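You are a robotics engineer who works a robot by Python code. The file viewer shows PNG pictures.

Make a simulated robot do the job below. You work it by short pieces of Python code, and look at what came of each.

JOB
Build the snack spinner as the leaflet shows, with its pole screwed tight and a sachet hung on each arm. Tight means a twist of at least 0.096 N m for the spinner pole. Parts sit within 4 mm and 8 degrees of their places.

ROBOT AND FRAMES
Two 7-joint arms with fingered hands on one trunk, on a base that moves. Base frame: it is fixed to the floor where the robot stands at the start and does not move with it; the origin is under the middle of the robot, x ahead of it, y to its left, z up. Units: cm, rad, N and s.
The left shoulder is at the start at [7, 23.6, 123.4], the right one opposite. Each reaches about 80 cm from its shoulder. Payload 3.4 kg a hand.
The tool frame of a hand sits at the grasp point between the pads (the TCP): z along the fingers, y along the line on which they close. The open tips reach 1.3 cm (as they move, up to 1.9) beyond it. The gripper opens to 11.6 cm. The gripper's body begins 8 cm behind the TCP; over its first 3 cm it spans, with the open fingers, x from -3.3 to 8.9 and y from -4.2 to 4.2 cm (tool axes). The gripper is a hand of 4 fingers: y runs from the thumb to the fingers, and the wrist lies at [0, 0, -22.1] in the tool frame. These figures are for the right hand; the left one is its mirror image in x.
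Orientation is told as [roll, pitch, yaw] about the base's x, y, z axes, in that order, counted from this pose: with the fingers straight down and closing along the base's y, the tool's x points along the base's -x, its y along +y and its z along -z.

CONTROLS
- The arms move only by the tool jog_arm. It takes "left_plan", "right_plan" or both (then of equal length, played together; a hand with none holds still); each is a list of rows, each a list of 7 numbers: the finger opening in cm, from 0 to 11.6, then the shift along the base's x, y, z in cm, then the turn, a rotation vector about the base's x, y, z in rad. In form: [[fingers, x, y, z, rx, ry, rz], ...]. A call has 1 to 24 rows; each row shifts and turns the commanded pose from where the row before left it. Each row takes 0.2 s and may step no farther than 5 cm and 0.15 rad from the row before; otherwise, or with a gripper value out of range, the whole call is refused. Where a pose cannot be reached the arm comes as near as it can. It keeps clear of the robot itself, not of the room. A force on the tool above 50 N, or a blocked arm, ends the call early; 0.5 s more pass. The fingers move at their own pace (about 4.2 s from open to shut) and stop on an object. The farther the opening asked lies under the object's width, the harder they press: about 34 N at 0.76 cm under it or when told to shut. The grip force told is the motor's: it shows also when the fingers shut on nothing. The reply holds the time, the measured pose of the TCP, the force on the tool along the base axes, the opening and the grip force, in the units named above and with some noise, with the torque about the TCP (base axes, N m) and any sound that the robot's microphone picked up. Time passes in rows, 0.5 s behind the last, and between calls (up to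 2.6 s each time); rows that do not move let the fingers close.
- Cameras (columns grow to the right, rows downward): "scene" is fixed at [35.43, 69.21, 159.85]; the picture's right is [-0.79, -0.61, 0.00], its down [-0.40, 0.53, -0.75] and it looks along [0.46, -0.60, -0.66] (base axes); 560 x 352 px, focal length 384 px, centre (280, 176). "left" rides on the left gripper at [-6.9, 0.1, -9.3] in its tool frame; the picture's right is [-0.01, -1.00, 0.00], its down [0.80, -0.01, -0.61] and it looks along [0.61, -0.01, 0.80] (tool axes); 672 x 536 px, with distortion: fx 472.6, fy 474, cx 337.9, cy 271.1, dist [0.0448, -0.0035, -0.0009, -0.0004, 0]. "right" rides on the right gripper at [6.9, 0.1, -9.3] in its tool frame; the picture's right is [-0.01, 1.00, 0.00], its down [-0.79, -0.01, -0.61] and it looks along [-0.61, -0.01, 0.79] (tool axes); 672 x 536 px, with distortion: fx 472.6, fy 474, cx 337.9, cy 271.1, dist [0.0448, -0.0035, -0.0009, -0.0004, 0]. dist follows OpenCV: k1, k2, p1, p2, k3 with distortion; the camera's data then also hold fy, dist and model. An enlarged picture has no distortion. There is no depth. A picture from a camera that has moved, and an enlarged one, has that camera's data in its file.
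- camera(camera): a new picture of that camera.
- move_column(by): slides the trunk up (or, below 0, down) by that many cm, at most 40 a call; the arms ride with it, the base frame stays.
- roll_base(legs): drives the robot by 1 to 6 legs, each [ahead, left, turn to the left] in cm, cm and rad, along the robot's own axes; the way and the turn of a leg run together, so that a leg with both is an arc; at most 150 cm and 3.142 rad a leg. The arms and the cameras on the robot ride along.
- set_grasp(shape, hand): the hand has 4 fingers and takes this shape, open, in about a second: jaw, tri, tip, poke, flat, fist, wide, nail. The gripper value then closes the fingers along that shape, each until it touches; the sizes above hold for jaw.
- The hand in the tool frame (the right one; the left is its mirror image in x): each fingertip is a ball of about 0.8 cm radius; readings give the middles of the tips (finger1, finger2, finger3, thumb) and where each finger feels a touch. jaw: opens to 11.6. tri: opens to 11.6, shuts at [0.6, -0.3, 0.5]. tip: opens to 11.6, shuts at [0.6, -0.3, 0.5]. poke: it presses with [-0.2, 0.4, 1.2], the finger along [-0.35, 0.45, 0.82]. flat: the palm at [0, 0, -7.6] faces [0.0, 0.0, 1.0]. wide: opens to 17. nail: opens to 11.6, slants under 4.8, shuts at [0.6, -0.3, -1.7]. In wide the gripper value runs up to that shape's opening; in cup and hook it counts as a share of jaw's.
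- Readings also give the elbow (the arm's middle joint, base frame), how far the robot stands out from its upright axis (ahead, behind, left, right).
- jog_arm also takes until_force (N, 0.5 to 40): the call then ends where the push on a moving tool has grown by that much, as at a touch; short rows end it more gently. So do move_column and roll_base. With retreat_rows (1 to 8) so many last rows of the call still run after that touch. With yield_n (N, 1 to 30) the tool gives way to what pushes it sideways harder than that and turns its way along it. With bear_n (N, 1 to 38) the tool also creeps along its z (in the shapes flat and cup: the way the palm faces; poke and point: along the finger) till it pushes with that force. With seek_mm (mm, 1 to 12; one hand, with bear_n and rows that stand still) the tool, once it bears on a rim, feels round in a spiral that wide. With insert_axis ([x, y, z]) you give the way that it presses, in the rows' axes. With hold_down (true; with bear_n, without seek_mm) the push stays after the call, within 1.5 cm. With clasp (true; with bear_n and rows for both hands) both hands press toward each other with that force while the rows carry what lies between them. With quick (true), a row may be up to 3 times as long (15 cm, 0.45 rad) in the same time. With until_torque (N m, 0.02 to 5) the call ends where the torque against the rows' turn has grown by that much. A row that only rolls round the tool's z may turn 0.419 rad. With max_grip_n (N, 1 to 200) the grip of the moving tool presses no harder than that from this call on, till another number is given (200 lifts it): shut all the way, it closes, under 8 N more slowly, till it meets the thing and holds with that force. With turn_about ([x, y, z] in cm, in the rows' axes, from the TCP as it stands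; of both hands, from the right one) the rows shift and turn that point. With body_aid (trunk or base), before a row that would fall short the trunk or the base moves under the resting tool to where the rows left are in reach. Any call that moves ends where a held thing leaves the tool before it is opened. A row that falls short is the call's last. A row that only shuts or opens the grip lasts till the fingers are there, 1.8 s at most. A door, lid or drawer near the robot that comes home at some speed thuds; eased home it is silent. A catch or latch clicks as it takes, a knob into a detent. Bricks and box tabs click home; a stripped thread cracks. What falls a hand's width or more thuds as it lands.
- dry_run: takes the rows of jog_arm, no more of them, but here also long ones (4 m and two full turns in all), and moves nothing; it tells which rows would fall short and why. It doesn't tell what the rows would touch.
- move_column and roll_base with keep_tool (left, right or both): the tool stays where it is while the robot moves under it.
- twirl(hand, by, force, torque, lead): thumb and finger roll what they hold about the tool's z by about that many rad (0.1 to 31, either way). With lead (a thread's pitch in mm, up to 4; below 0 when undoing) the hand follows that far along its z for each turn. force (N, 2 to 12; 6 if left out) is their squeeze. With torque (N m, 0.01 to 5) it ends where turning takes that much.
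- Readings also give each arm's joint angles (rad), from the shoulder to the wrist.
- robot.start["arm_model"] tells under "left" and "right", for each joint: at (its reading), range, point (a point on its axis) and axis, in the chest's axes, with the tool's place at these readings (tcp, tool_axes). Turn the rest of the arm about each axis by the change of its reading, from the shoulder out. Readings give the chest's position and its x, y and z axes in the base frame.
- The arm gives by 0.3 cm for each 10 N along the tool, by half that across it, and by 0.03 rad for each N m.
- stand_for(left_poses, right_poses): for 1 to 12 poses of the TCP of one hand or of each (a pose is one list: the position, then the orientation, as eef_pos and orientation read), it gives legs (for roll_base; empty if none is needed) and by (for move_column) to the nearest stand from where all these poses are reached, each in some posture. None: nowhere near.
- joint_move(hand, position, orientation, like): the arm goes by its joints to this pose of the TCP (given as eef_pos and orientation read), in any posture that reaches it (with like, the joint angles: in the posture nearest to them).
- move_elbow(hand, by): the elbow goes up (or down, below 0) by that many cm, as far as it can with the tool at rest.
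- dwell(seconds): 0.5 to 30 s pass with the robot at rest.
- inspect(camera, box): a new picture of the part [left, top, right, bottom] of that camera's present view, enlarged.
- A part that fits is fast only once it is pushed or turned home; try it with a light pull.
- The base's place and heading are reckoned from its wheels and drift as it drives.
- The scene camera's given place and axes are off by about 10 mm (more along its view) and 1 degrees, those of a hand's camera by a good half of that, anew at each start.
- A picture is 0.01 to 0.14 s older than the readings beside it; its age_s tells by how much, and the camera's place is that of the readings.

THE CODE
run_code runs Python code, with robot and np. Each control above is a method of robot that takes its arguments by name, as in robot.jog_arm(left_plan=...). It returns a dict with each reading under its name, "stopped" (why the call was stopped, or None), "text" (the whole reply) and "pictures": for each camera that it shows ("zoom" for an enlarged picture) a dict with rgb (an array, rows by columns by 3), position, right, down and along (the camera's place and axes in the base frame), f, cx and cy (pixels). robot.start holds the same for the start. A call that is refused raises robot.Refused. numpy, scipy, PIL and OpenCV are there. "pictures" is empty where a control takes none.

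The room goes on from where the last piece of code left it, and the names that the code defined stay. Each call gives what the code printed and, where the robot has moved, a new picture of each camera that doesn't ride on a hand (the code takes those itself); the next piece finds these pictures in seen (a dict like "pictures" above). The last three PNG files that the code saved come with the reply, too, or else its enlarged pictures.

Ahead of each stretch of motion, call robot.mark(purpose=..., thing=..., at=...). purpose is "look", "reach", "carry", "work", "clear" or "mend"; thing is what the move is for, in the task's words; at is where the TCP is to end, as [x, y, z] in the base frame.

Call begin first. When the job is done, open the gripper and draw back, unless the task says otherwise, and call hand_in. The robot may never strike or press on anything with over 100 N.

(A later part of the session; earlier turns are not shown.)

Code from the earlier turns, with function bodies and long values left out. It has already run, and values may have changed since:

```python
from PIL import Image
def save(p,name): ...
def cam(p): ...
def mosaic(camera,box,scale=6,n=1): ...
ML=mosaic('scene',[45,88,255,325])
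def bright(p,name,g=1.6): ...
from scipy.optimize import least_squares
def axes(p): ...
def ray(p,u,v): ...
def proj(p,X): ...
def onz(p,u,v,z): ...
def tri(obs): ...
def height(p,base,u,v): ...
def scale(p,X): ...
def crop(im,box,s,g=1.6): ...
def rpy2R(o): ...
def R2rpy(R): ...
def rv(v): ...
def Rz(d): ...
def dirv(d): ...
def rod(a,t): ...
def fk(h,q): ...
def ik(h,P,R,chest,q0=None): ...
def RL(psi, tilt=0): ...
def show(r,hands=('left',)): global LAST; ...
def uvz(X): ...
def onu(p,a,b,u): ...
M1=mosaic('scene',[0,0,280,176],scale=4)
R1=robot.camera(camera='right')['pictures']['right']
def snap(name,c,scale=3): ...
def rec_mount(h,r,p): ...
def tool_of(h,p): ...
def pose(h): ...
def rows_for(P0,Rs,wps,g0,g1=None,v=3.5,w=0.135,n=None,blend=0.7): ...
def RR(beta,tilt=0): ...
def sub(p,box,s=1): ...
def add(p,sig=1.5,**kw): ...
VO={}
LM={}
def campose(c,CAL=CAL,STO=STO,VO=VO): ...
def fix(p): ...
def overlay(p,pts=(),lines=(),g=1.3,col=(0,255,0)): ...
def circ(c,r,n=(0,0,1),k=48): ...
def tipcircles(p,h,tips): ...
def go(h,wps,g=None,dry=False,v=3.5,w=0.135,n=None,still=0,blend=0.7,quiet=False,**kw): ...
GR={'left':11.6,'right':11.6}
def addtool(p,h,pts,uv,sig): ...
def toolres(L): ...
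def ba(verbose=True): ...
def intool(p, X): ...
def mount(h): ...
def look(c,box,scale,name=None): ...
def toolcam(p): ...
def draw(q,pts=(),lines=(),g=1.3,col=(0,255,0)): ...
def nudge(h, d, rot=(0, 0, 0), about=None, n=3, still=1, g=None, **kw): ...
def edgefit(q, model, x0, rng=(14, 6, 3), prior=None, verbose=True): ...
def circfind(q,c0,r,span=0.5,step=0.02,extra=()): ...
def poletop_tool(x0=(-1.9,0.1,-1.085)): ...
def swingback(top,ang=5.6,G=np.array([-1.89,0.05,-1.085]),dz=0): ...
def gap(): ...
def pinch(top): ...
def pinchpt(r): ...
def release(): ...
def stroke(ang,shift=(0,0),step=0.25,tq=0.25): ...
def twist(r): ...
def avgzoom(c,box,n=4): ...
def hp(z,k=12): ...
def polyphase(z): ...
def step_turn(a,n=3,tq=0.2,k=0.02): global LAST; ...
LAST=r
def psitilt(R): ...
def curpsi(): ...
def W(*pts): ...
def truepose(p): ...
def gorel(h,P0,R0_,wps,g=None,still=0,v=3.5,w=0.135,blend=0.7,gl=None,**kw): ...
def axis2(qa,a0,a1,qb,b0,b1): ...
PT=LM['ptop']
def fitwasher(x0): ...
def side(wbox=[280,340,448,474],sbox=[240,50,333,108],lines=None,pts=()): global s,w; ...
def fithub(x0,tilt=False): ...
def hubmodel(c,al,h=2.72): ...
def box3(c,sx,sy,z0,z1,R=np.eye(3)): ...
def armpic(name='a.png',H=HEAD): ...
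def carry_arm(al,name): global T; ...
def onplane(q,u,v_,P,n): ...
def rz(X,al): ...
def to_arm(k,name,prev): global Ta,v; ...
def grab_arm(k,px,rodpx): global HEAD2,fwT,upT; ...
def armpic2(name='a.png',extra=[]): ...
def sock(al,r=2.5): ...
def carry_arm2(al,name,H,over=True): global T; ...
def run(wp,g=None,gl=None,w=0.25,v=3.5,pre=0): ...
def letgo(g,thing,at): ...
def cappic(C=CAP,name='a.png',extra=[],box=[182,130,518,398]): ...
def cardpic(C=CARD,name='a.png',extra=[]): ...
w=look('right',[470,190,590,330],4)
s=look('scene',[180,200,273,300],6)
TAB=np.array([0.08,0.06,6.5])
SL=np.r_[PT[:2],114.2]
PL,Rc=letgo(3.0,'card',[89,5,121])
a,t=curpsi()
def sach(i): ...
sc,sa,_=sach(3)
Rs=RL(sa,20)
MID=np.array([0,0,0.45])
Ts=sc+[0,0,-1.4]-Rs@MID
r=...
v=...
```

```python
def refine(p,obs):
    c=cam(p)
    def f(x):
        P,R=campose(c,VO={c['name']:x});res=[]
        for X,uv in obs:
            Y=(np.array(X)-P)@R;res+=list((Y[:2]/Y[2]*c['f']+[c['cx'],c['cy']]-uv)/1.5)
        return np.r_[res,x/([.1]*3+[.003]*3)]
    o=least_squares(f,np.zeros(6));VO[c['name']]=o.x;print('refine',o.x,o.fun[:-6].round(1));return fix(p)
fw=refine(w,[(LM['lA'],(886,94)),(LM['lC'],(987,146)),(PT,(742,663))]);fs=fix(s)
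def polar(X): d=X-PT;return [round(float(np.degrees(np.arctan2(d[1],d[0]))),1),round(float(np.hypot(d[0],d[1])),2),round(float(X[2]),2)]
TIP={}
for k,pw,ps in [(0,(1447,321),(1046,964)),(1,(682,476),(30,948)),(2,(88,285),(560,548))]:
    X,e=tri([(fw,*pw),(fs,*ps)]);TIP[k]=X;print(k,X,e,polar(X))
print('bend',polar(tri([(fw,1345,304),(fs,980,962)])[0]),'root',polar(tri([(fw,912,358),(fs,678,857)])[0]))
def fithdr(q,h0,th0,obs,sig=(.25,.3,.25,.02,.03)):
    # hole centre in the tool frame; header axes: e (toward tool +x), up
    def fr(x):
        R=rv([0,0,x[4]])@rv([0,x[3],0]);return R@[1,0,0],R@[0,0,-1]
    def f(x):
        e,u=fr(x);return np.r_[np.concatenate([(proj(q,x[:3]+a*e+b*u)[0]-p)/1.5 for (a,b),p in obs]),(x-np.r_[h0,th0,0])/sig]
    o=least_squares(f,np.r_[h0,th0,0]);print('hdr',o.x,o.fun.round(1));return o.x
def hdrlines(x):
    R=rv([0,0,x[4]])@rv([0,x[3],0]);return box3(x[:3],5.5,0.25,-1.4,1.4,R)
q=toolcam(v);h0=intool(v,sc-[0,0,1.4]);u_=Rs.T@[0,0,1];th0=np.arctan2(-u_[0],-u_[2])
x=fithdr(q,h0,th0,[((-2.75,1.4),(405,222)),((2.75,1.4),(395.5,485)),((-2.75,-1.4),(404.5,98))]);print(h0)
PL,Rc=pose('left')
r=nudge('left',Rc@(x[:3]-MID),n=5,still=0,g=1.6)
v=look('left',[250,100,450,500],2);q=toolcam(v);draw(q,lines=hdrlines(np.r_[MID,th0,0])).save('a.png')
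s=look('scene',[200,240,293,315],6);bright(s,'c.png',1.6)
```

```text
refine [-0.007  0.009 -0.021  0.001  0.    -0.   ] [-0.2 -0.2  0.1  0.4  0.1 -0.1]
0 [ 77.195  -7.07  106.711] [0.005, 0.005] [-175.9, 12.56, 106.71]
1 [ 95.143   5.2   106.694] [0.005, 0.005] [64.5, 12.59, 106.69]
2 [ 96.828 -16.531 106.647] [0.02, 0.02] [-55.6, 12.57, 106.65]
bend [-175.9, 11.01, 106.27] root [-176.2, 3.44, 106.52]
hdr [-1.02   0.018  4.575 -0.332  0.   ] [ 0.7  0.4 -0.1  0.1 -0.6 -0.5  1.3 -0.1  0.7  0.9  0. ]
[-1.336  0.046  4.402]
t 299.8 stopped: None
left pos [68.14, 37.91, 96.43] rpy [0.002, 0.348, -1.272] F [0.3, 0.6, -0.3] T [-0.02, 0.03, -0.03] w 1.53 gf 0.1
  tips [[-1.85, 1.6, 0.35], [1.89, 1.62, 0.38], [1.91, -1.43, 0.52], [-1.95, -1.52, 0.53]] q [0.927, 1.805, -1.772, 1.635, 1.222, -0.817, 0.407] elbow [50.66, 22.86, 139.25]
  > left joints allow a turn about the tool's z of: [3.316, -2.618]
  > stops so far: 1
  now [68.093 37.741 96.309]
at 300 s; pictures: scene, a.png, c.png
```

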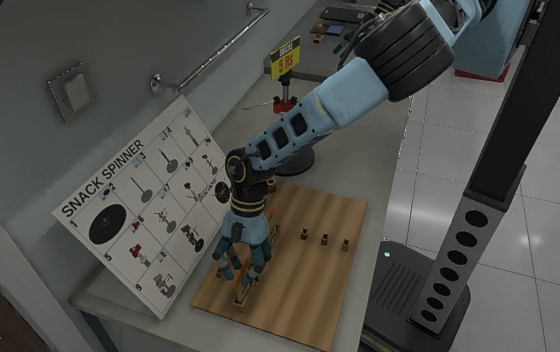

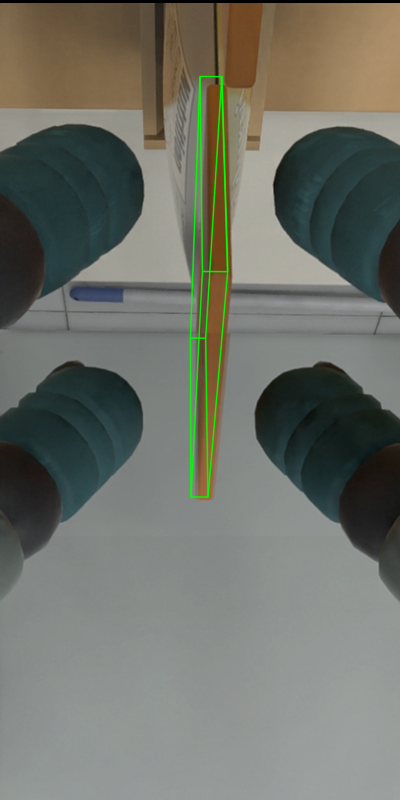

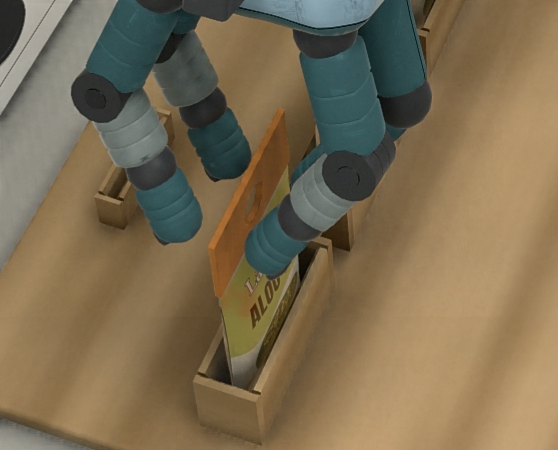

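```python
r=robot.jog_arm(left_plan=[[0,0,0,0,0,0,0]]*3,max_grip_n=12);GR['left']=0;show(r)
al0=-175.9;R=RL(al0+90,20);HOLE=MID+[0.05,0,-0.05];T=TIP[0]+1.3*dirv(al0)+[0,0,-0.05]-R@HOLE
robot.mark(purpose='carry',thing='first sachet',at=(T-6.4*dirv(al0)).tolist())
r=robot.jog_arm(left_plan=[[0,0,0,a,0,0,0] for a in (0.5,0.9,1.3,1.6)]);show(r);PL,Rc=pose('left');a,t=curpsi()
v=look('left',[250,100,450,500],2);draw(toolcam(v),lines=hdrlines(np.r_[HOLE,th0,0])).save('a.png')
if r['left_gripper_force']>4:
    r=run(W((PL+[0,0,8.3],a,20),([77.5,5,110.2],-84,20),(T+[0,3.8,3.5],al0+90,20,2.5),(T+[0,0,3.2],al0+90,20,1.8),(T,al0+90,20,1.2)),w=0.148)
    v=look('left',[100,60,500,460],2);q=toolcam(v);draw(q,lines=hdrlines(np.r_[HOLE,th0,0])+[[HOLE,HOLE+[0,8,0]]]).save('a.png')
    side([400,170,600,380],[280,70,373,150],lines=[[TIP[0],TIP[0]+2.5*dirv(al0)]])
```

```text
t 301.7 stopped: None
left pos [68.1, 37.89, 96.43] rpy [0.004, 0.348, -1.272] F [0.0, 0.9, -0.2] T [0.01, -0.01, 0.03] w 0.0 gf 12.0
  tips [[-1.9, 0.68, 0.39], [1.86, 0.68, 0.41], [1.92, -0.59, 0.4], [-1.92, -0.48, 0.44]] q [0.927, 1.806, -1.772, 1.635, 1.22, -0.815, 0.407] elbow [50.56, 22.7, 139.37]
  > left_mean force: [0.05, -0.02, 0.18]
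  > left_touch: [[-1.89, 0.12, 0.36], [1.85, 0.2, 0.39], [1.9, 0.02, 0.44], [-1.91, -0.03, 0.41]]
  > right_mean force: [0.06, 0.12, -0.07]
  > left joints allow a turn about the tool's z of: [3.316, -2.618]
  > stops so far: 1
t 303.0 stopped: None
left pos [67.94, 37.79, 100.45] rpy [0.004, 0.348, -1.274] F [-0.1, -0.5, 0.1] T [-0.04, 0.0, 0.01] w 0.0 gf 12.3
  tips [[-1.9, 0.68, 0.39], [1.86, 0.68, 0.41], [1.92, -0.59, 0.4], [-1.9, -0.59, 0.44]] q [0.942, 1.916, -1.682, 1.726, 1.255, -0.909, 0.339] elbow [48.27, 22.3, 141.48]
  > left_touch: [[-1.87, 0.21, 0.33], [1.93, 0.22, 0.39], [1.92, 0.03, 0.43], [-1.93, 0.01, 0.43]]
  > left joints allow a turn about the tool's z of: [3.316, -2.618]
  > stops so far: 1
22 every row is in reach
left fingertips at the last pose, as now bent (base frame): [[76.7, -8.9, 106.1], [76.5, -5.4, 107.4], [75.2, -5.5, 107.4], [75.5, -9.0, 106.1]]
t 308.6 stopped: None
left pos [75.85, -7.25, 107.07] rpy [-0.003, 0.355, -1.497] F [-0.2, -0.9, -0.4] T [-0.02, -0.03, -0.01] w 0.0 gf 11.5
  tips [[-1.9, 0.68, 0.39], [1.86, 0.68, 0.41], [1.92, -0.59, 0.4], [-1.85, -0.56, 0.46]] q [1.271, 0.901, -1.677, 2.391, 1.203, -1.834, 1.6] elbow [72.24, 15.06, 131.96]
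  > left_touch: [[-1.92, 0.15, 0.36], [1.86, 0.16, 0.35], [1.93, 0.03, 0.4], [-1.86, 0.0, 0.41]]
  > left joints allow a turn about the tool's z of: [4.712, -1.396]
  > stops so far: 1
[ 75.89   -7.244 107.135] [ 75.912  -7.346 107.02 ]
at 309 s; pictures: scene, a.png, b.png, c.png
```

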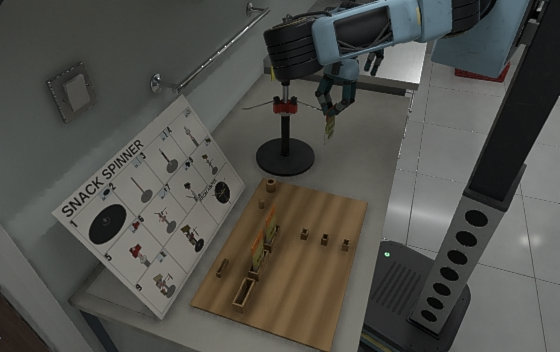

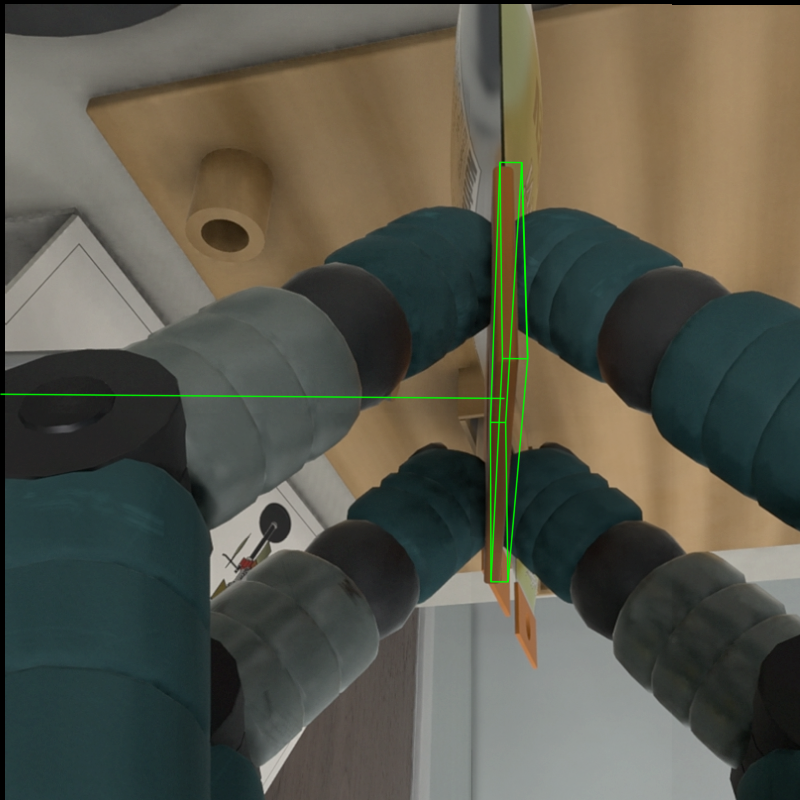

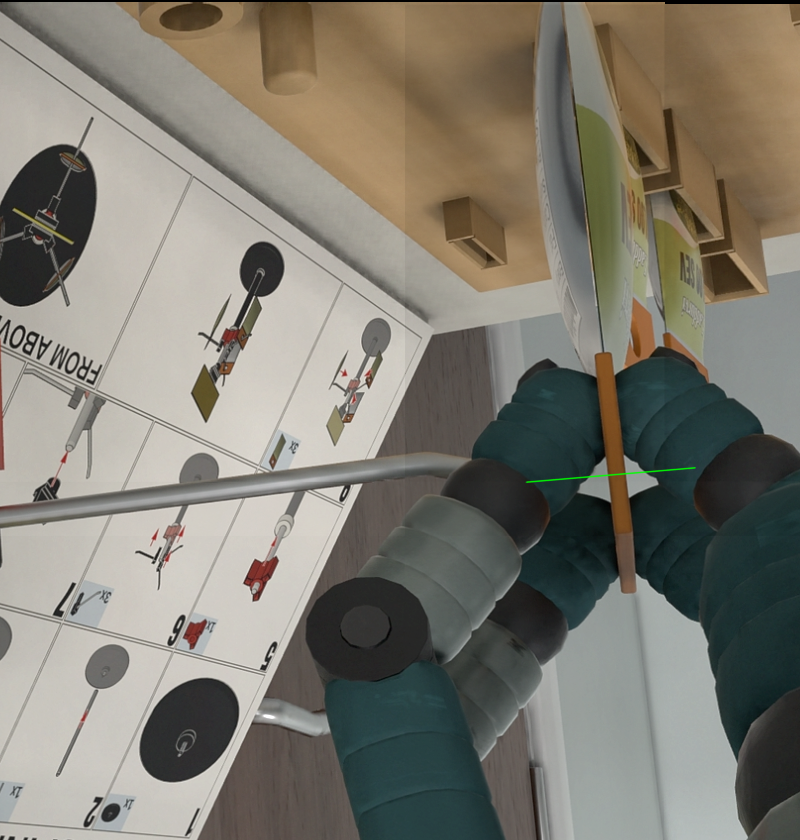

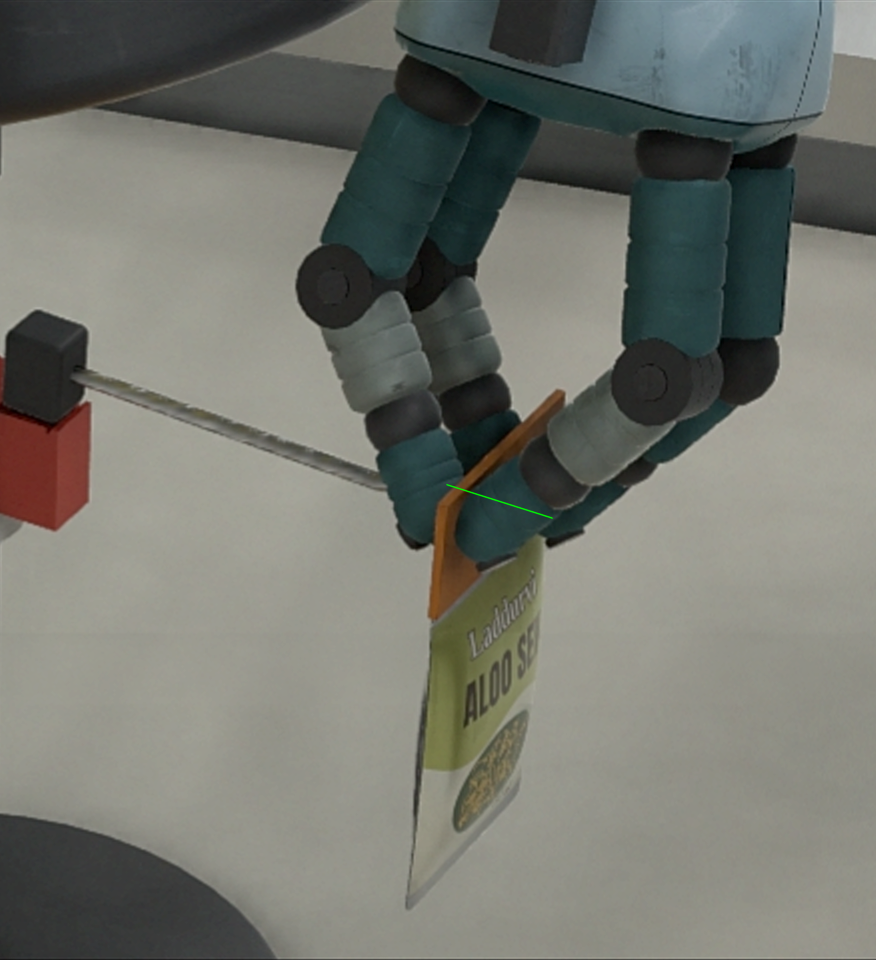

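```python
fw=refine(w,[(LM['lC'],(68,305)),(LM['lB'],(92,118))]);fs=fix(s)
c1,e1=tri([(fw,624,533),(fs,561,391)]);c2,e2=tri([(fw,628,592),(fs,443,505)]);ax=axis2(fw,(624,533),(603,353),fs,(443,505),(409,908))
H=(c1+c2)/2-1.4*ax;print(c1,e1,c2,e2,np.linalg.norm(c1-c2),ax,rz(H,al0),rz(TIP[0],al0))
print('bend now',rz(onplane(fw,425,464,PT,dirv(al0+90)),al0))
```

```text
refine [ 0.015 -0.     0.013  0.001 -0.001 -0.001] [ 0.2  0.2 -0.3 -0.1]
[ 76.046  -9.632 108.163] [0.015, 0.015] [ 75.682  -4.221 108.199] [0.015, 0.015] 5.422770052528185 [0.003 0.002 1.   ] [ 13.88  -0.23 106.78] [ 12.56   0.01 106.71]
bend now [ 10.98  -0.   106.3 ]
at 309 s; pictures: none, as the robot has not moved
```

```python
def thread(H,al,tip,zb,zm,rend=7.42):
    P=lambda r_,z:np.r_[PT[:2],z]+r_*dirv(al)
    pts=[np.array(H),P(13.2,tip[2]-0.02),P(12.5,tip[2]-0.06),P(11.0,zb+0.04),P(rend+0.5,zm-0.05),P(rend,zm-0.25),P(rend,zm-0.44)];rows=[]
    for a,b in zip(pts,pts[1:]):
        k=int(np.ceil(np.linalg.norm(b-a)/0.48));rows+=[[0]+((b-a)/k).tolist()+[0,0,0]]*k
    r=robot.jog_arm(left_plan=rows,until_force=3);show(r);print(pose('left')[0]);return r
r=thread(H,al0,TIP[0],106.28,106.39)
side([300,170,600,400],[250,70,363,150],lines=[])
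```

```text
t 312.7 stopped: None
left pos [82.38, -7.09, 106.2] rpy [-0.003, 0.355, -1.497] F [0.3, -0.3, 0.2] T [-0.04, 0.01, 0.02] w 0.0 gf 12.2
  tips [[-1.9, 0.68, 0.39], [1.86, 0.68, 0.41], [1.92, -0.59, 0.4], [-1.88, -0.55, 0.56]] q [1.286, 0.841, -1.641, 2.154, 1.203, -1.794, 1.417] elbow [73.31, 13.42, 131.77]
  > left_touch: [[-1.88, 0.16, 0.45], [1.9, 0.2, 0.4], [1.81, 0.01, 0.44], [-1.95, -0.08, 0.5]]
  > left joints allow a turn about the tool's z of: [4.363, -1.571]
  > stops so far: 1
[ 82.461  -7.117 106.2  ]
at 313 s; pictures: scene, b.png, c.png
```

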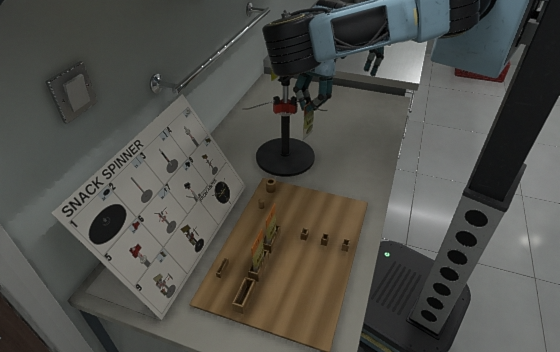

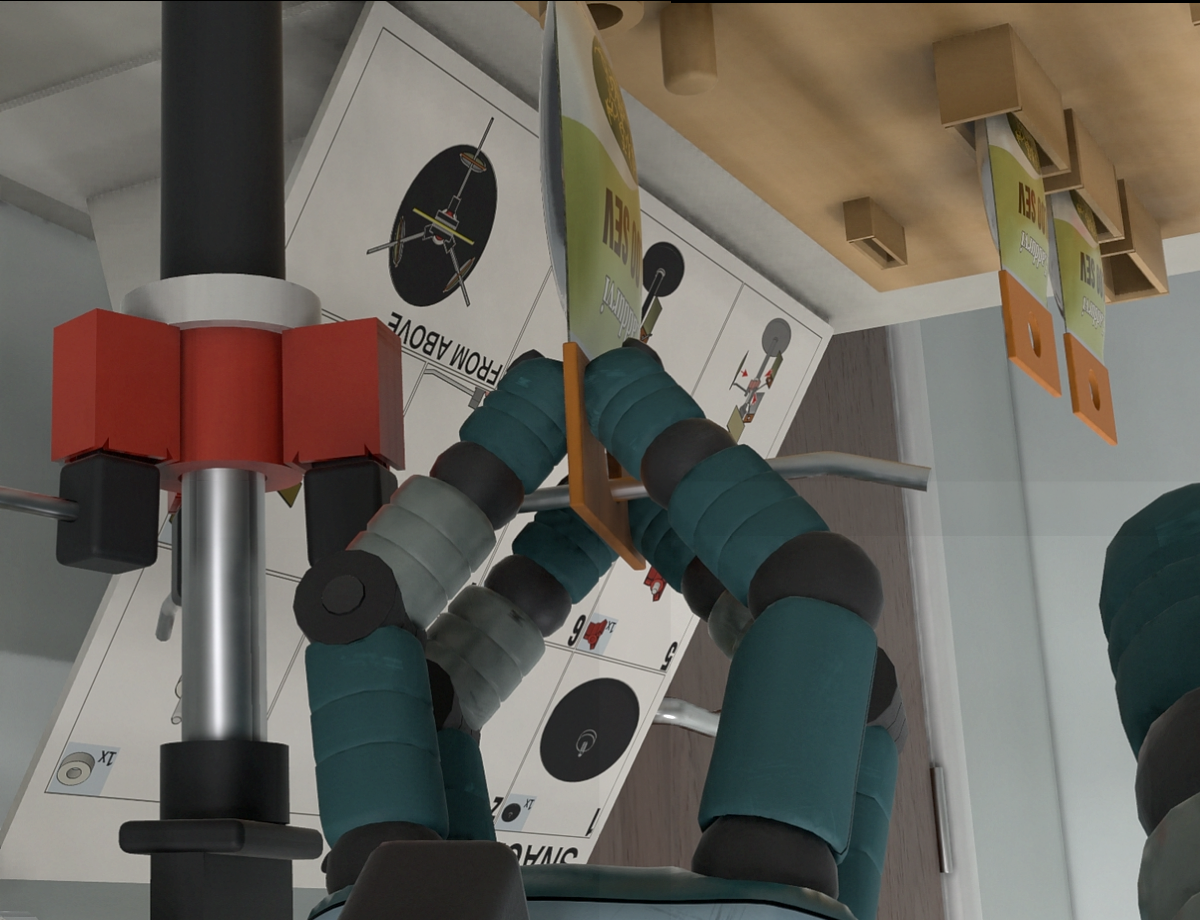

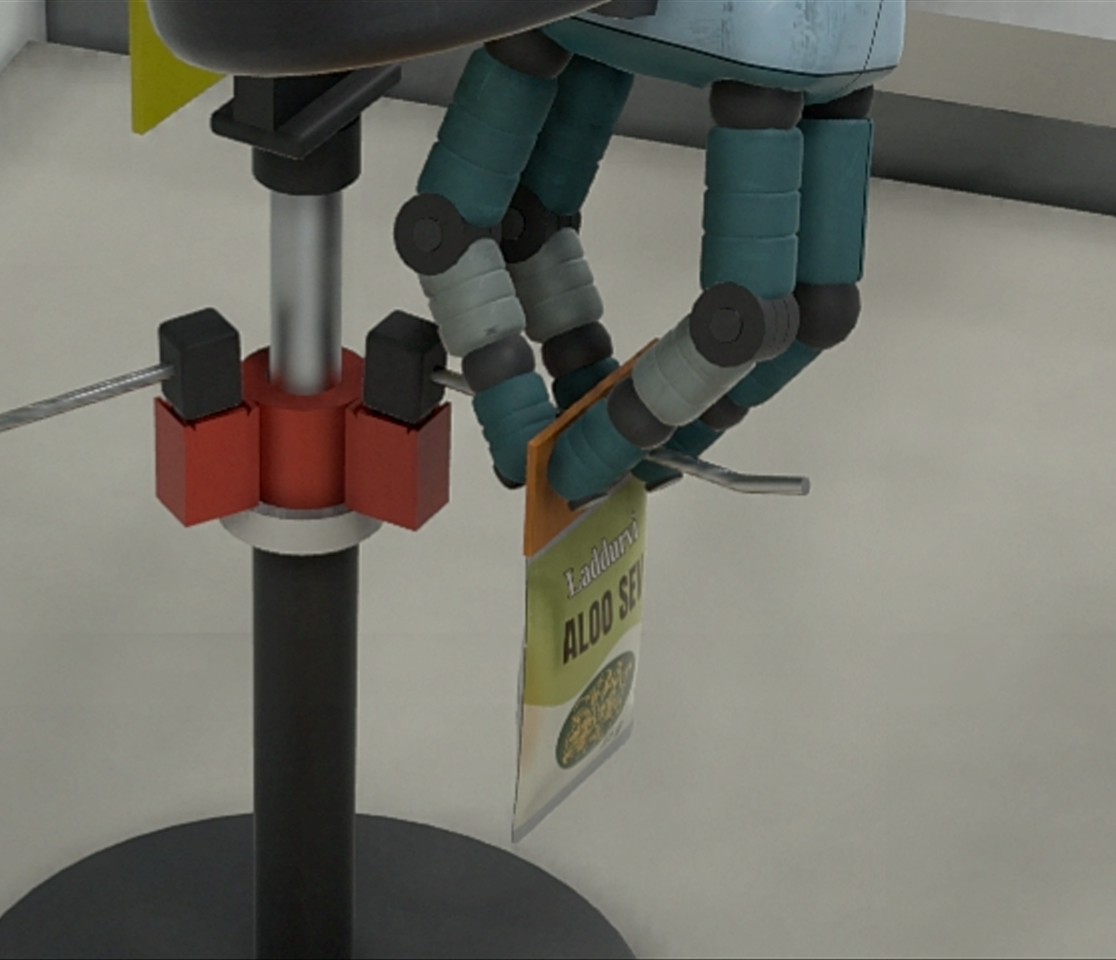

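```python
PL,Rc=letgo(1.7,'first sachet',[82,-7,111]);a,t=curpsi()
sc,sa,_=sach(2);Rs=RL(sa,-20);u_=Rs.T@[0,0,1];th0=np.arctan2(-u_[0],-u_[2]);e_=rv([0,th0,0])@[1,0,0]
HOLE=np.array([-1.89,0.03,0.45])-1.8*e_+0.0*u_;Ts=sc+[0,0,-1.4]-Rs@HOLE;print(HOLE,Ts)
robot.mark(purpose='reach',thing='second sachet',at=Ts.tolist())
r=run(W((PL+[-0.15,-0.3,5.5],a,t,1.4),([78,8,111],-80,2),(Ts+[0,0,9],sa,-20),(Ts+[0,0,4.2],sa,-20,2)),w=0.148,g=2.2,gl=(1.7,9))
if r:
    v=look('left',[150,0,550,536],2);overlay(v,pts=[LM[k] for k in ('s2a','s2b','s1a','s1b')],g=1.4).save('a.png')
    side([170,130,560,400],[230,70,343,150],lines=[],pts=list(TIP.values()))
```

```text
t 313.7 stopped: None
left pos [82.37, -7.09, 106.21] rpy [-0.003, 0.355, -1.497] F [-0.4, -1.0, 0.3] T [0.01, 0.0, 0.0] w 1.92 gf 0.0
  tips [[-1.88, 1.56, 0.53], [1.87, 1.74, 0.34], [1.87, -1.57, 0.39], [-1.92, -1.63, 0.4]] q [1.286, 0.841, -1.641, 2.154, 1.203, -1.794, 1.417] elbow [73.31, 13.42, 131.77]
  > left_mean force: [0.16, -0.2, 0.1]
  > right_mean force: [0.12, -0.03, 0.01]
  > left joints allow a turn about the tool's z of: [4.363, -1.571]
  > stops so far: 1
[-3.581  0.03   1.066] [69.341 33.583 95.658]
21 every row is in reach
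left fingertips at the last pose, as now bent (base frame): [[71.4, 32.2, 100.1], [70.4, 35.7, 98.9], [67.3, 34.7, 98.9], [68.2, 31.3, 100.2]]
t 319.1 stopped: None
left pos [69.36, 33.45, 99.95] rpy [0.005, -0.35, -1.28] F [-0.4, 0.4, 0.4] T [0.0, -0.02, -0.02] w 2.29 gf 0.0
  tips [[-1.9, 1.83, 0.43], [1.91, 1.92, 0.38], [1.9, -1.93, 0.49], [-1.86, -1.84, 0.33]] q [1.501, 1.864, -2.115, 1.265, 2.159, -1.152, -0.546] elbow [48.13, 22.47, 136.64]
  > left joints allow a turn about the tool's z of: [2.443, -3.665]
  > stops so far: 1
[69.25  33.436 99.953] [69.341 33.583 99.858]
at 319 s; pictures: scene, a.png, b.png, c.png
```

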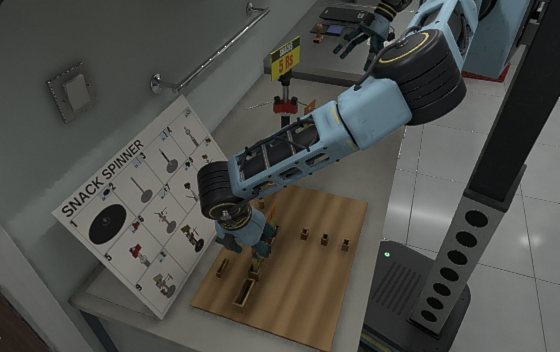

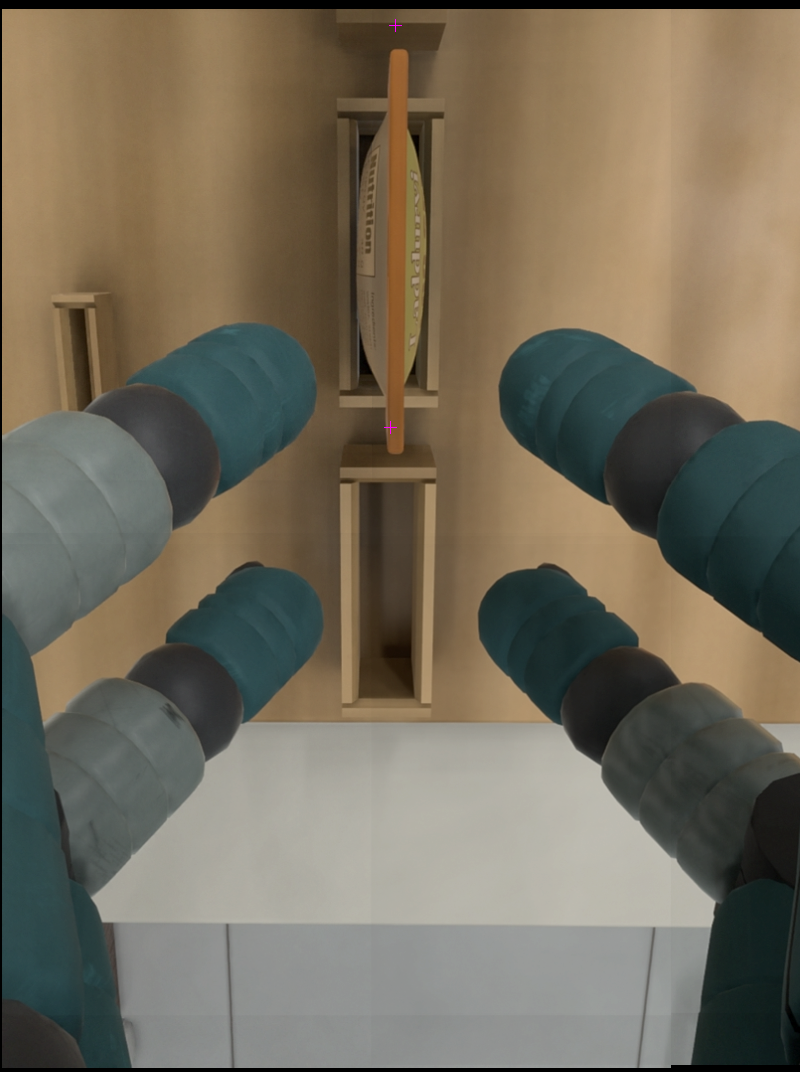

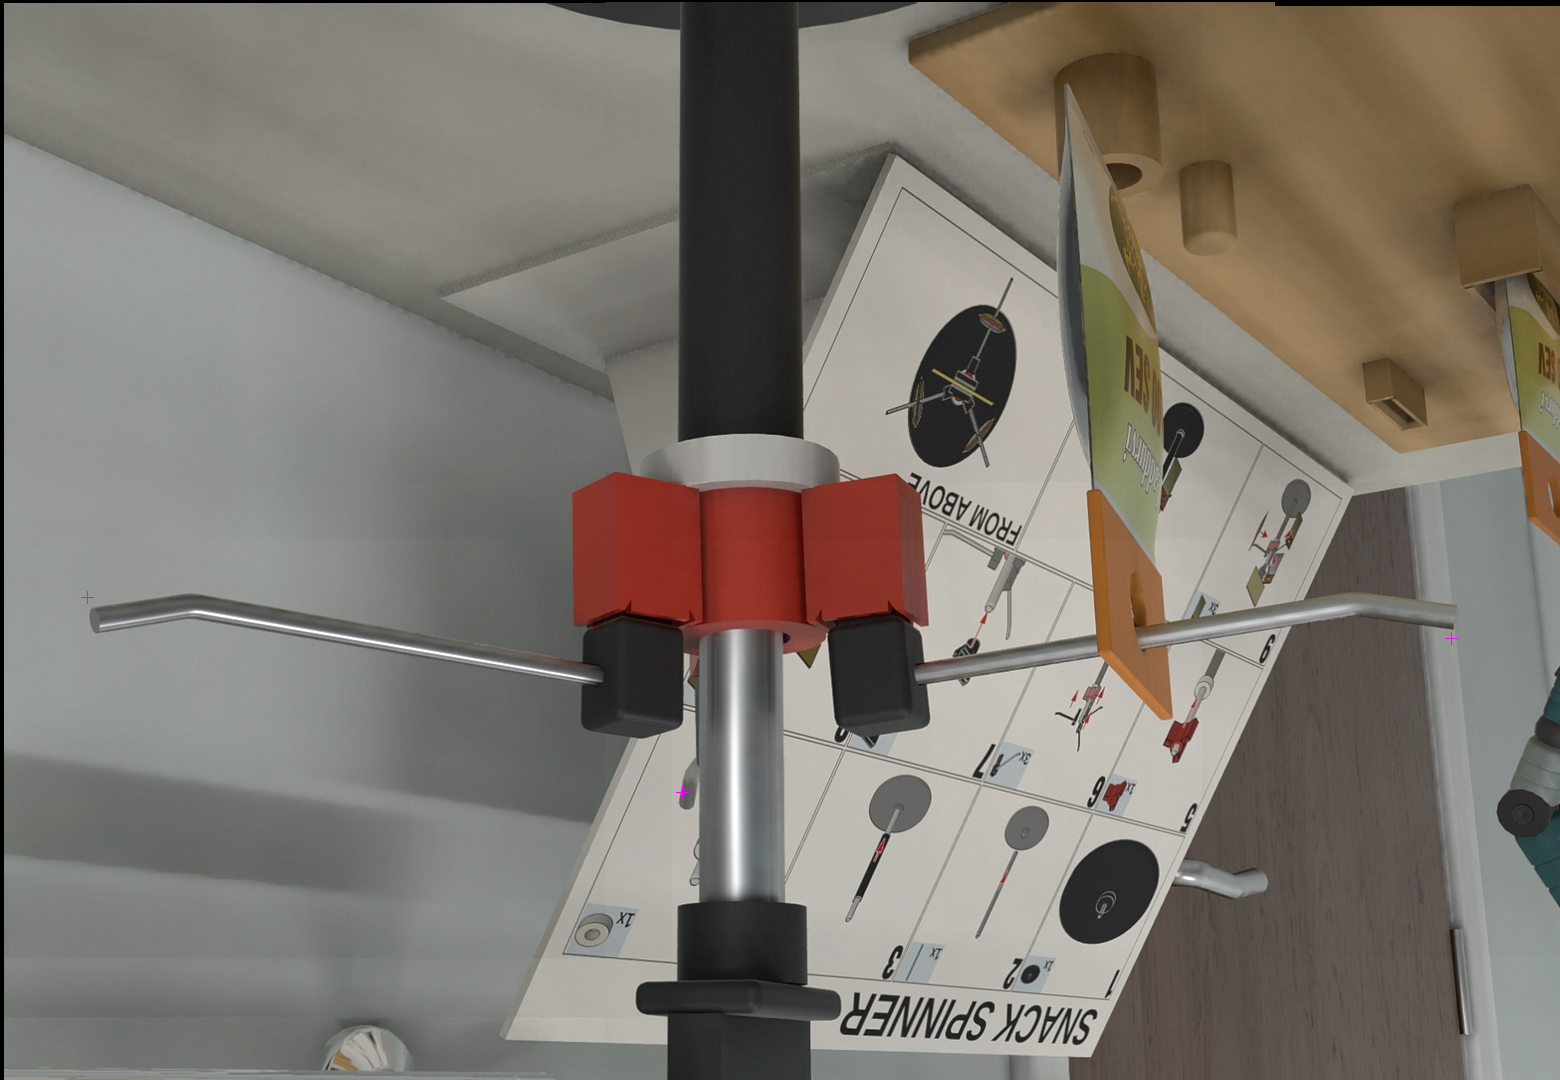

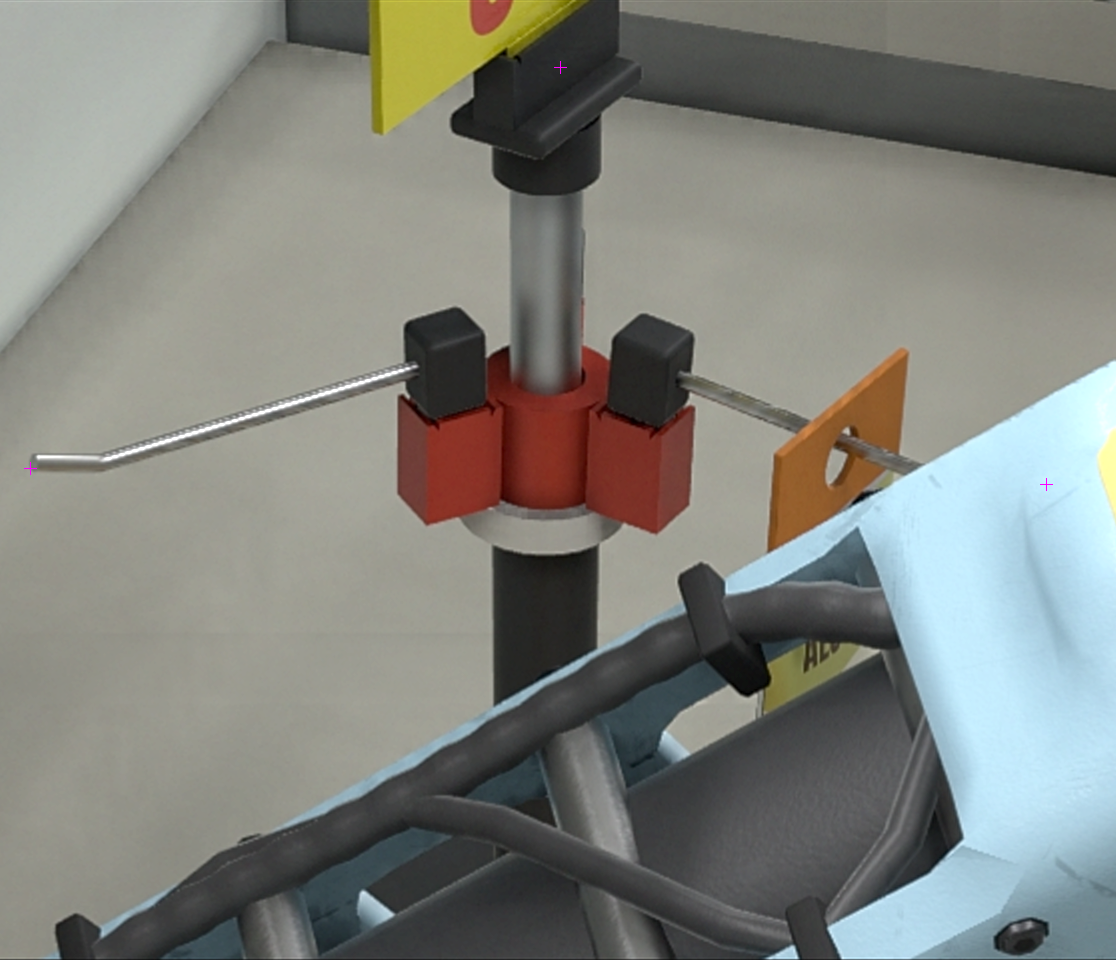

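```python
fw=refine(w,[(LM['lA'],(886,413.5)),(LM['lC'],(987,466)),(LM['lB'],(1011.5,278)),(LM['lD'],(903,188)),(PT,(742,983))]);fs=fix(s)
X,e=tri([(fw,686,803),(fs,35,461)]);TIP[1]=X;print(X,e,polar(X));al1=polar(X)[0]
print('bend',polar(onplane(fs,103,463,PT,dirv(al1+90))),'mid',polar(onplane(fs,250,418,PT,dirv(al1+90))))
print('sachet 1',polar(tri([(fw,1142,636),(fs,842,437)])[0]))
print('rail',uvz(tri([(fix(M1),1075,38),(fix(dict(R1,cam='right',stand=1,name='R1')),337,457)])[0]),'leaflet top corner',tri([(fw,505,1038),(fix(ML),824,38)]))
q=toolcam(v);h0=intool(v,sc-[0,0,1.4])
x=fithdr(q,h0,th0,[((-2.75,1.4),(399,49)),((2.75,1.4),(395.5,454))]);print(h0)
PL,Rc=pose('left')
r=nudge('left',Rc@(x[:3]-HOLE),[0,0,-x[4]],about=Rc@HOLE,n=5,still=0,g=1.6)
v=look('left',[250,0,450,300],2);q=toolcam(v);draw(q,lines=hdrlines(np.r_[HOLE,th0,0])).save('a.png')
pose('right');w=look('right',[510,190,622,300],6);bright(w,'b.png',1.6)
```

```text
refine [ 0.017  0.006 -0.026 -0.001  0.     0.   ] [ 0.1 -0.7  0.3 -0.1  0.  -0.  -0.4  0.7 -0.1 -0. ]
[ 95.005   5.174 106.904] [0.005, 0.005] [65.0, 12.51, 106.9]
bend [65.0, 10.94, 106.38] mid [65.0, 7.39, 106.48]
sachet 1 [-175.1, 7.59, 106.2]
rail [103.299 -75.787 114.497] leaflet top corner (array([104.871,  15.616, 112.441]), [0.001, 0.001])
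hdr [-1.74   0.089  4.757  0.347 -0.007] [ 0.   0.1 -0.  -0.2  1.  -0.2 -1.2 -0.1 -0.2]
[-1.998  0.16   5.066]
t 320.7 stopped: None
left pos [69.28, 34.11, 95.88] rpy [0.002, -0.355, -1.271] F [-0.8, -0.2, -0.6] T [0.03, -0.01, -0.01] w 1.59 gf 0.1
  tips [[-1.89, 1.57, 0.46], [1.94, 1.55, 0.44], [1.94, -1.61, 0.39], [-1.91, -1.59, 0.49]] q [1.525, 1.714, -2.363, 1.108, 2.402, -1.044, -0.698] elbow [51.92, 22.79, 135.57]
  > left joints allow a turn about the tool's z of: [2.269, -3.665]
  > stops so far: 1
  now [69.272 34.055 95.896]
at 321 s; pictures: scene, a.png, b.png
```

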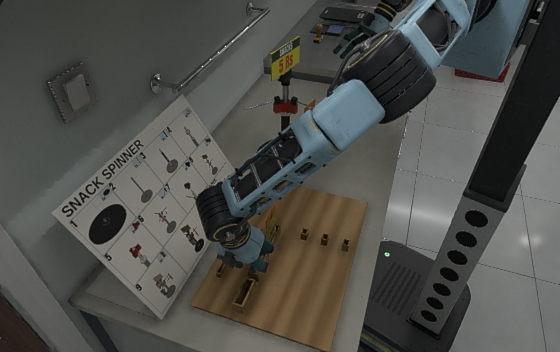

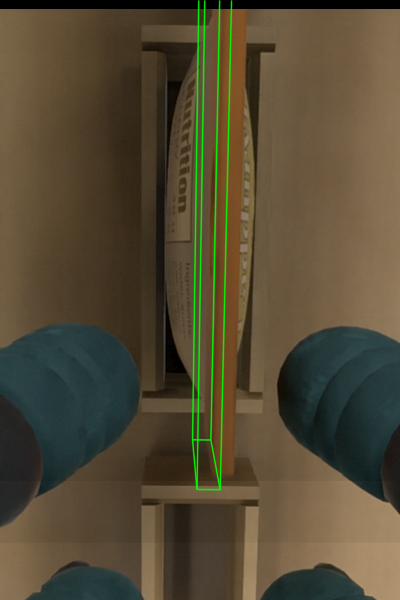

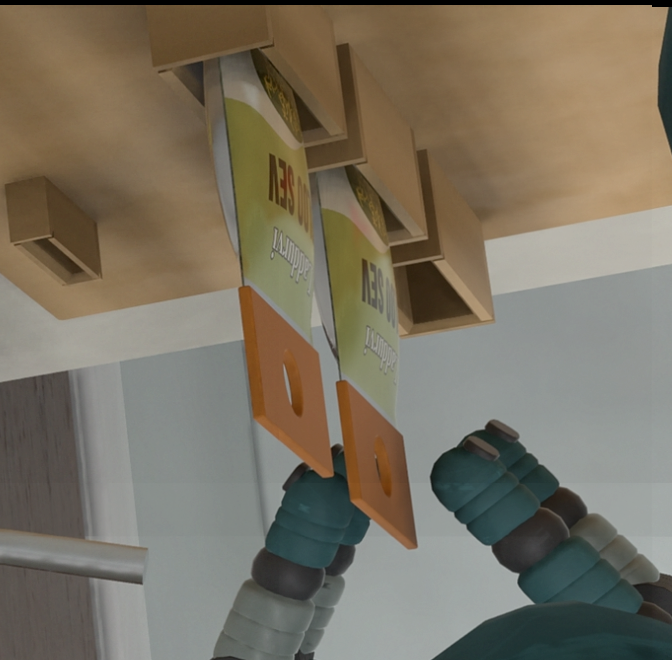

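```python
import inspect as _i
print(pose('left')); print(pose('right')); print(LM); print(TIP); print(HOLE,th0,e_,u_)
print(LAST['text'] if isinstance(LAST,dict) and 'text' in LAST else LAST)
```

```text
(array([69.272, 34.055, 95.896]), array([[-0.277,  0.955,  0.105],
       [ 0.895,  0.297, -0.332],
       [-0.348,  0.002, -0.937]]))
(array([ 81.796, -28.931, 110.771]), array([[-0.264, -0.939,  0.219],
       [-0.746,  0.343,  0.571],
       [-0.611, -0.012, -0.791]]))
{'a1': array([67.376, 16.437, 90.935]), 'a2': array([62.647, 14.909, 90.93 ]), 'a3': array([57.886, 13.435, 90.935]), 'cA': array([60.502, -3.257, 86.746]), 'cB': array([88.898,  5.584, 86.754]), 'cC': array([76.54 , 45.425, 86.751]), 'cD': array([48.087, 36.588, 86.755]), 'hub': array([62.307, 34.24 , 89.454]), 'k1': array([78.598, 28.998, 95.419]), 'k2': array([74.75 , 41.282, 95.427]), 'lA': array([92.489, 16.982, 92.693]), 'lB': array([88.658, 19.435, 87.517]), 'lC': array([90.508, 23.56 , 92.692]), 'lD': array([90.619, 12.184, 87.301]), 'lE': array([94.778, 13.463, 94.721]), 'lF': array([ 98.981,  14.727, 102.312]), 'pole': array([ 84.039,   8.203, 110.762]), 's1a': array([73.605, 19.837, 97.175]), 's1b': array([72.007, 25.04 , 97.322]), 's2a': array([71.242, 27.404, 97.264]), 's2b': array([69.658, 32.64 , 97.3  ]), 's3a': array([68.916, 34.987, 97.244]), 's3b': array([67.282, 40.233, 97.311]), 'sleeve': array([ 81.975,  14.84 , 100.817]), 'stud': array([ 91.1  , -13.587,  89.431]), 't1': array([70.312,  6.947, 90.327]), 't2': array([65.564,  5.466, 90.387]), 't3': array([60.821,  4.006, 90.414]), 'washer': array([65.994, 22.399, 87.731]), 'stud2': array([89.847, -7.658, 89.43 ]), 'pb': array([89.246, -7.665, 90.413]), 'stud3': array([89.72 , -7.02 , 89.428]), 'boss': array([89.722, -6.165, 87.976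]), 'capA': array([80.068, 21.807, 90.776]), 'capB': array([76.198, 22.354, 90.776]), 'hold': array([84.041,  8.196, 89.797]), 'ptop': array([ 89.72 ,  -6.162, 111.971])}
{0: array([ 77.195,  -7.07 , 106.711]), 1: array([ 95.005,   5.174, 106.904]), 2: array([ 96.828, -16.531, 106.647])}
[-3.581  0.03   1.066] 0.34906585039886584 [ 0.94   0.    -0.342] [-0.342  0.    -0.94 ]
clock: 320.7
left_eef_pos: [69.28, 34.11, 95.88]
left_orientation: [0.002, -0.355, -1.271]
left_contact_force: [-0.8, -0.2, -0.6]
left_wrist_torque: [0.03, -0.01, -0.01]
left_gripper_width: 1.59
left_gripper_force: 0.1
left_shape: tip
left_fingertips: [[-1.89, 1.57, 0.46], [1.94, 1.55, 0.44], [1.94, -1.61, 0.39], [-1.91, -1.59, 0.49]]
left_joint angles: [1.525, 1.714, -2.363, 1.108, 2.402, -1.044, -0.698]
left_elbow: [51.92, 22.79, 135.57]
right_eef_pos: [81.74, -29.05, 110.78]
right_orientation: [-0.014, -0.658, 1.227]
right_contact_force: [-0.7, -0.5, -0.6]
right_wrist_torque: [0.03, -0.01, 0.02]
right_gripper_width: 11.44
right_gripper_force: 0.0
right_shape: jaw
right_fingertips: [[1.86, 6.6, 0.37], [-1.88, 6.55, 0.49], [-1.87, -6.56, 0.48], [1.92, -6.64, 0.38]]
right_joint angles: [1.215, 0.911, -1.6, 2.381, -2.164, 0.887, 1.908]
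right_elbow: [71.39, -71.68, 131.13]
left joints allow a turn about the tool's z of: [2.269, -3.665]
trunk travel left (down, up): [-88.5, 5.5]
robot x, y, heading: [46.75, -27.97, -0.005]
stands out: [43.1, 26.3, 75.4, 49.4]
chest position: [46.79, -27.88, 137.89]
chest axes: [[1.0, -0.0055, -0.0016], [0.0055, 1.0, -0.0015], [0.0016, 0.0015, 1.0]]
stops so far: 1
at 321 s; pictures: none, as the robot has not moved
```

```python
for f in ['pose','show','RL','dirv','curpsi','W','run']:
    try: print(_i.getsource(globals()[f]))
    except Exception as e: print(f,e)
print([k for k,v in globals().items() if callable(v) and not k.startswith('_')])
sc=robot.camera(camera='scene')['pictures']['scene'];Image.fromarray(sc['rgb']).resize((1120,704),Image.LANCZOS).save('a.png')
rr=robot.camera(camera='right')['pictures']['right'];Image.fromarray(rr['rgb']).resize((1008,804),Image.LANCZOS).save('b.png')
ll=robot.camera(camera='left')['pictures']['left'];Image.fromarray(ll['rgb']).resize((1008,804),Image.LANCZOS).save('c.png')
```

```text
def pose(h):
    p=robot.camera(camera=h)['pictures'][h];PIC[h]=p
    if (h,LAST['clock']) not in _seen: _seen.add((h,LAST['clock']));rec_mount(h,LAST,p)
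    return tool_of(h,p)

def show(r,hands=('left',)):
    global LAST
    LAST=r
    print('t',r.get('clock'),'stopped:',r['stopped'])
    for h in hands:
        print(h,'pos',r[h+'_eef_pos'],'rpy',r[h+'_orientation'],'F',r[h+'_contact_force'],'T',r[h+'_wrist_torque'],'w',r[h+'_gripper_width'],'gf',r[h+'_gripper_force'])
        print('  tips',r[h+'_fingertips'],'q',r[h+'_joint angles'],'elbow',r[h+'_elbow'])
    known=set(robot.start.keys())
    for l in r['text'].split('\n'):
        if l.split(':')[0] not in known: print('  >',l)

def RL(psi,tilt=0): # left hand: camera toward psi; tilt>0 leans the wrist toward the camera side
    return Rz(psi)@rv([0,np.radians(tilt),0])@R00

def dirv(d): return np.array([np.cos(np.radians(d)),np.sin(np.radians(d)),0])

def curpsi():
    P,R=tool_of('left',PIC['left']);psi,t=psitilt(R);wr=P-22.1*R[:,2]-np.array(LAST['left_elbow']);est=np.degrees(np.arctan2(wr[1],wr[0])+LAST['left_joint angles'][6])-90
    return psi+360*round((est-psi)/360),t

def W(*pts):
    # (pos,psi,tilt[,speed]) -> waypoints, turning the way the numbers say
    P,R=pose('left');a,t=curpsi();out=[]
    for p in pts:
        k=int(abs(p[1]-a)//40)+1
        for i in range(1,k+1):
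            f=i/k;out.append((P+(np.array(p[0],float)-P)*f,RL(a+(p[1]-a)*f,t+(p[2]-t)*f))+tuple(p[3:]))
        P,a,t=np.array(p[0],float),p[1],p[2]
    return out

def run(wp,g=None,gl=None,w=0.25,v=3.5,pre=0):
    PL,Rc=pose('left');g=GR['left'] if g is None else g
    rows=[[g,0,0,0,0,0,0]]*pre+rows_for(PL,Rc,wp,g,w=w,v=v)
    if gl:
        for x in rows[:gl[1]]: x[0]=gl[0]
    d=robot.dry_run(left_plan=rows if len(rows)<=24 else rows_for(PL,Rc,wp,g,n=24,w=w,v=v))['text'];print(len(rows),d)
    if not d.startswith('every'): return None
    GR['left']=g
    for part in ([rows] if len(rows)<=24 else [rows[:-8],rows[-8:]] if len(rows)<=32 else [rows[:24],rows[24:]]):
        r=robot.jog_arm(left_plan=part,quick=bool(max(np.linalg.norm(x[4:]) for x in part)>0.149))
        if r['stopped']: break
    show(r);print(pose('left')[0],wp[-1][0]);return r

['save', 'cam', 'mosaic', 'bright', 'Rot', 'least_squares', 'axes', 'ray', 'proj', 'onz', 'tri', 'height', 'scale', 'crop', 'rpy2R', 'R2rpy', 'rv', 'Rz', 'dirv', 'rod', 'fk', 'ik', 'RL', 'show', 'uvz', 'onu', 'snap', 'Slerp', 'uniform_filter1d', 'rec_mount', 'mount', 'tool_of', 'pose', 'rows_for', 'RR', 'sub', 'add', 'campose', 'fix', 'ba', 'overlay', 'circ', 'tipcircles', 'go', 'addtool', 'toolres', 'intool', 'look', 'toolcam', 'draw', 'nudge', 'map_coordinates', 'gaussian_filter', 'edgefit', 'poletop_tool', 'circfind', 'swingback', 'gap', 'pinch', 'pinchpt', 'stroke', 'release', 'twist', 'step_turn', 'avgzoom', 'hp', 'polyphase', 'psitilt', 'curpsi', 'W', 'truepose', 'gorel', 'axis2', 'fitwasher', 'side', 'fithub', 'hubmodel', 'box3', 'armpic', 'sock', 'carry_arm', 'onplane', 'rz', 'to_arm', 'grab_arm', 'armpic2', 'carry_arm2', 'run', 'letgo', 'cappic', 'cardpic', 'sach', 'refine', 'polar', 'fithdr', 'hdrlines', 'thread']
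at 321 s; pictures: a.png, b.png, c.png
```

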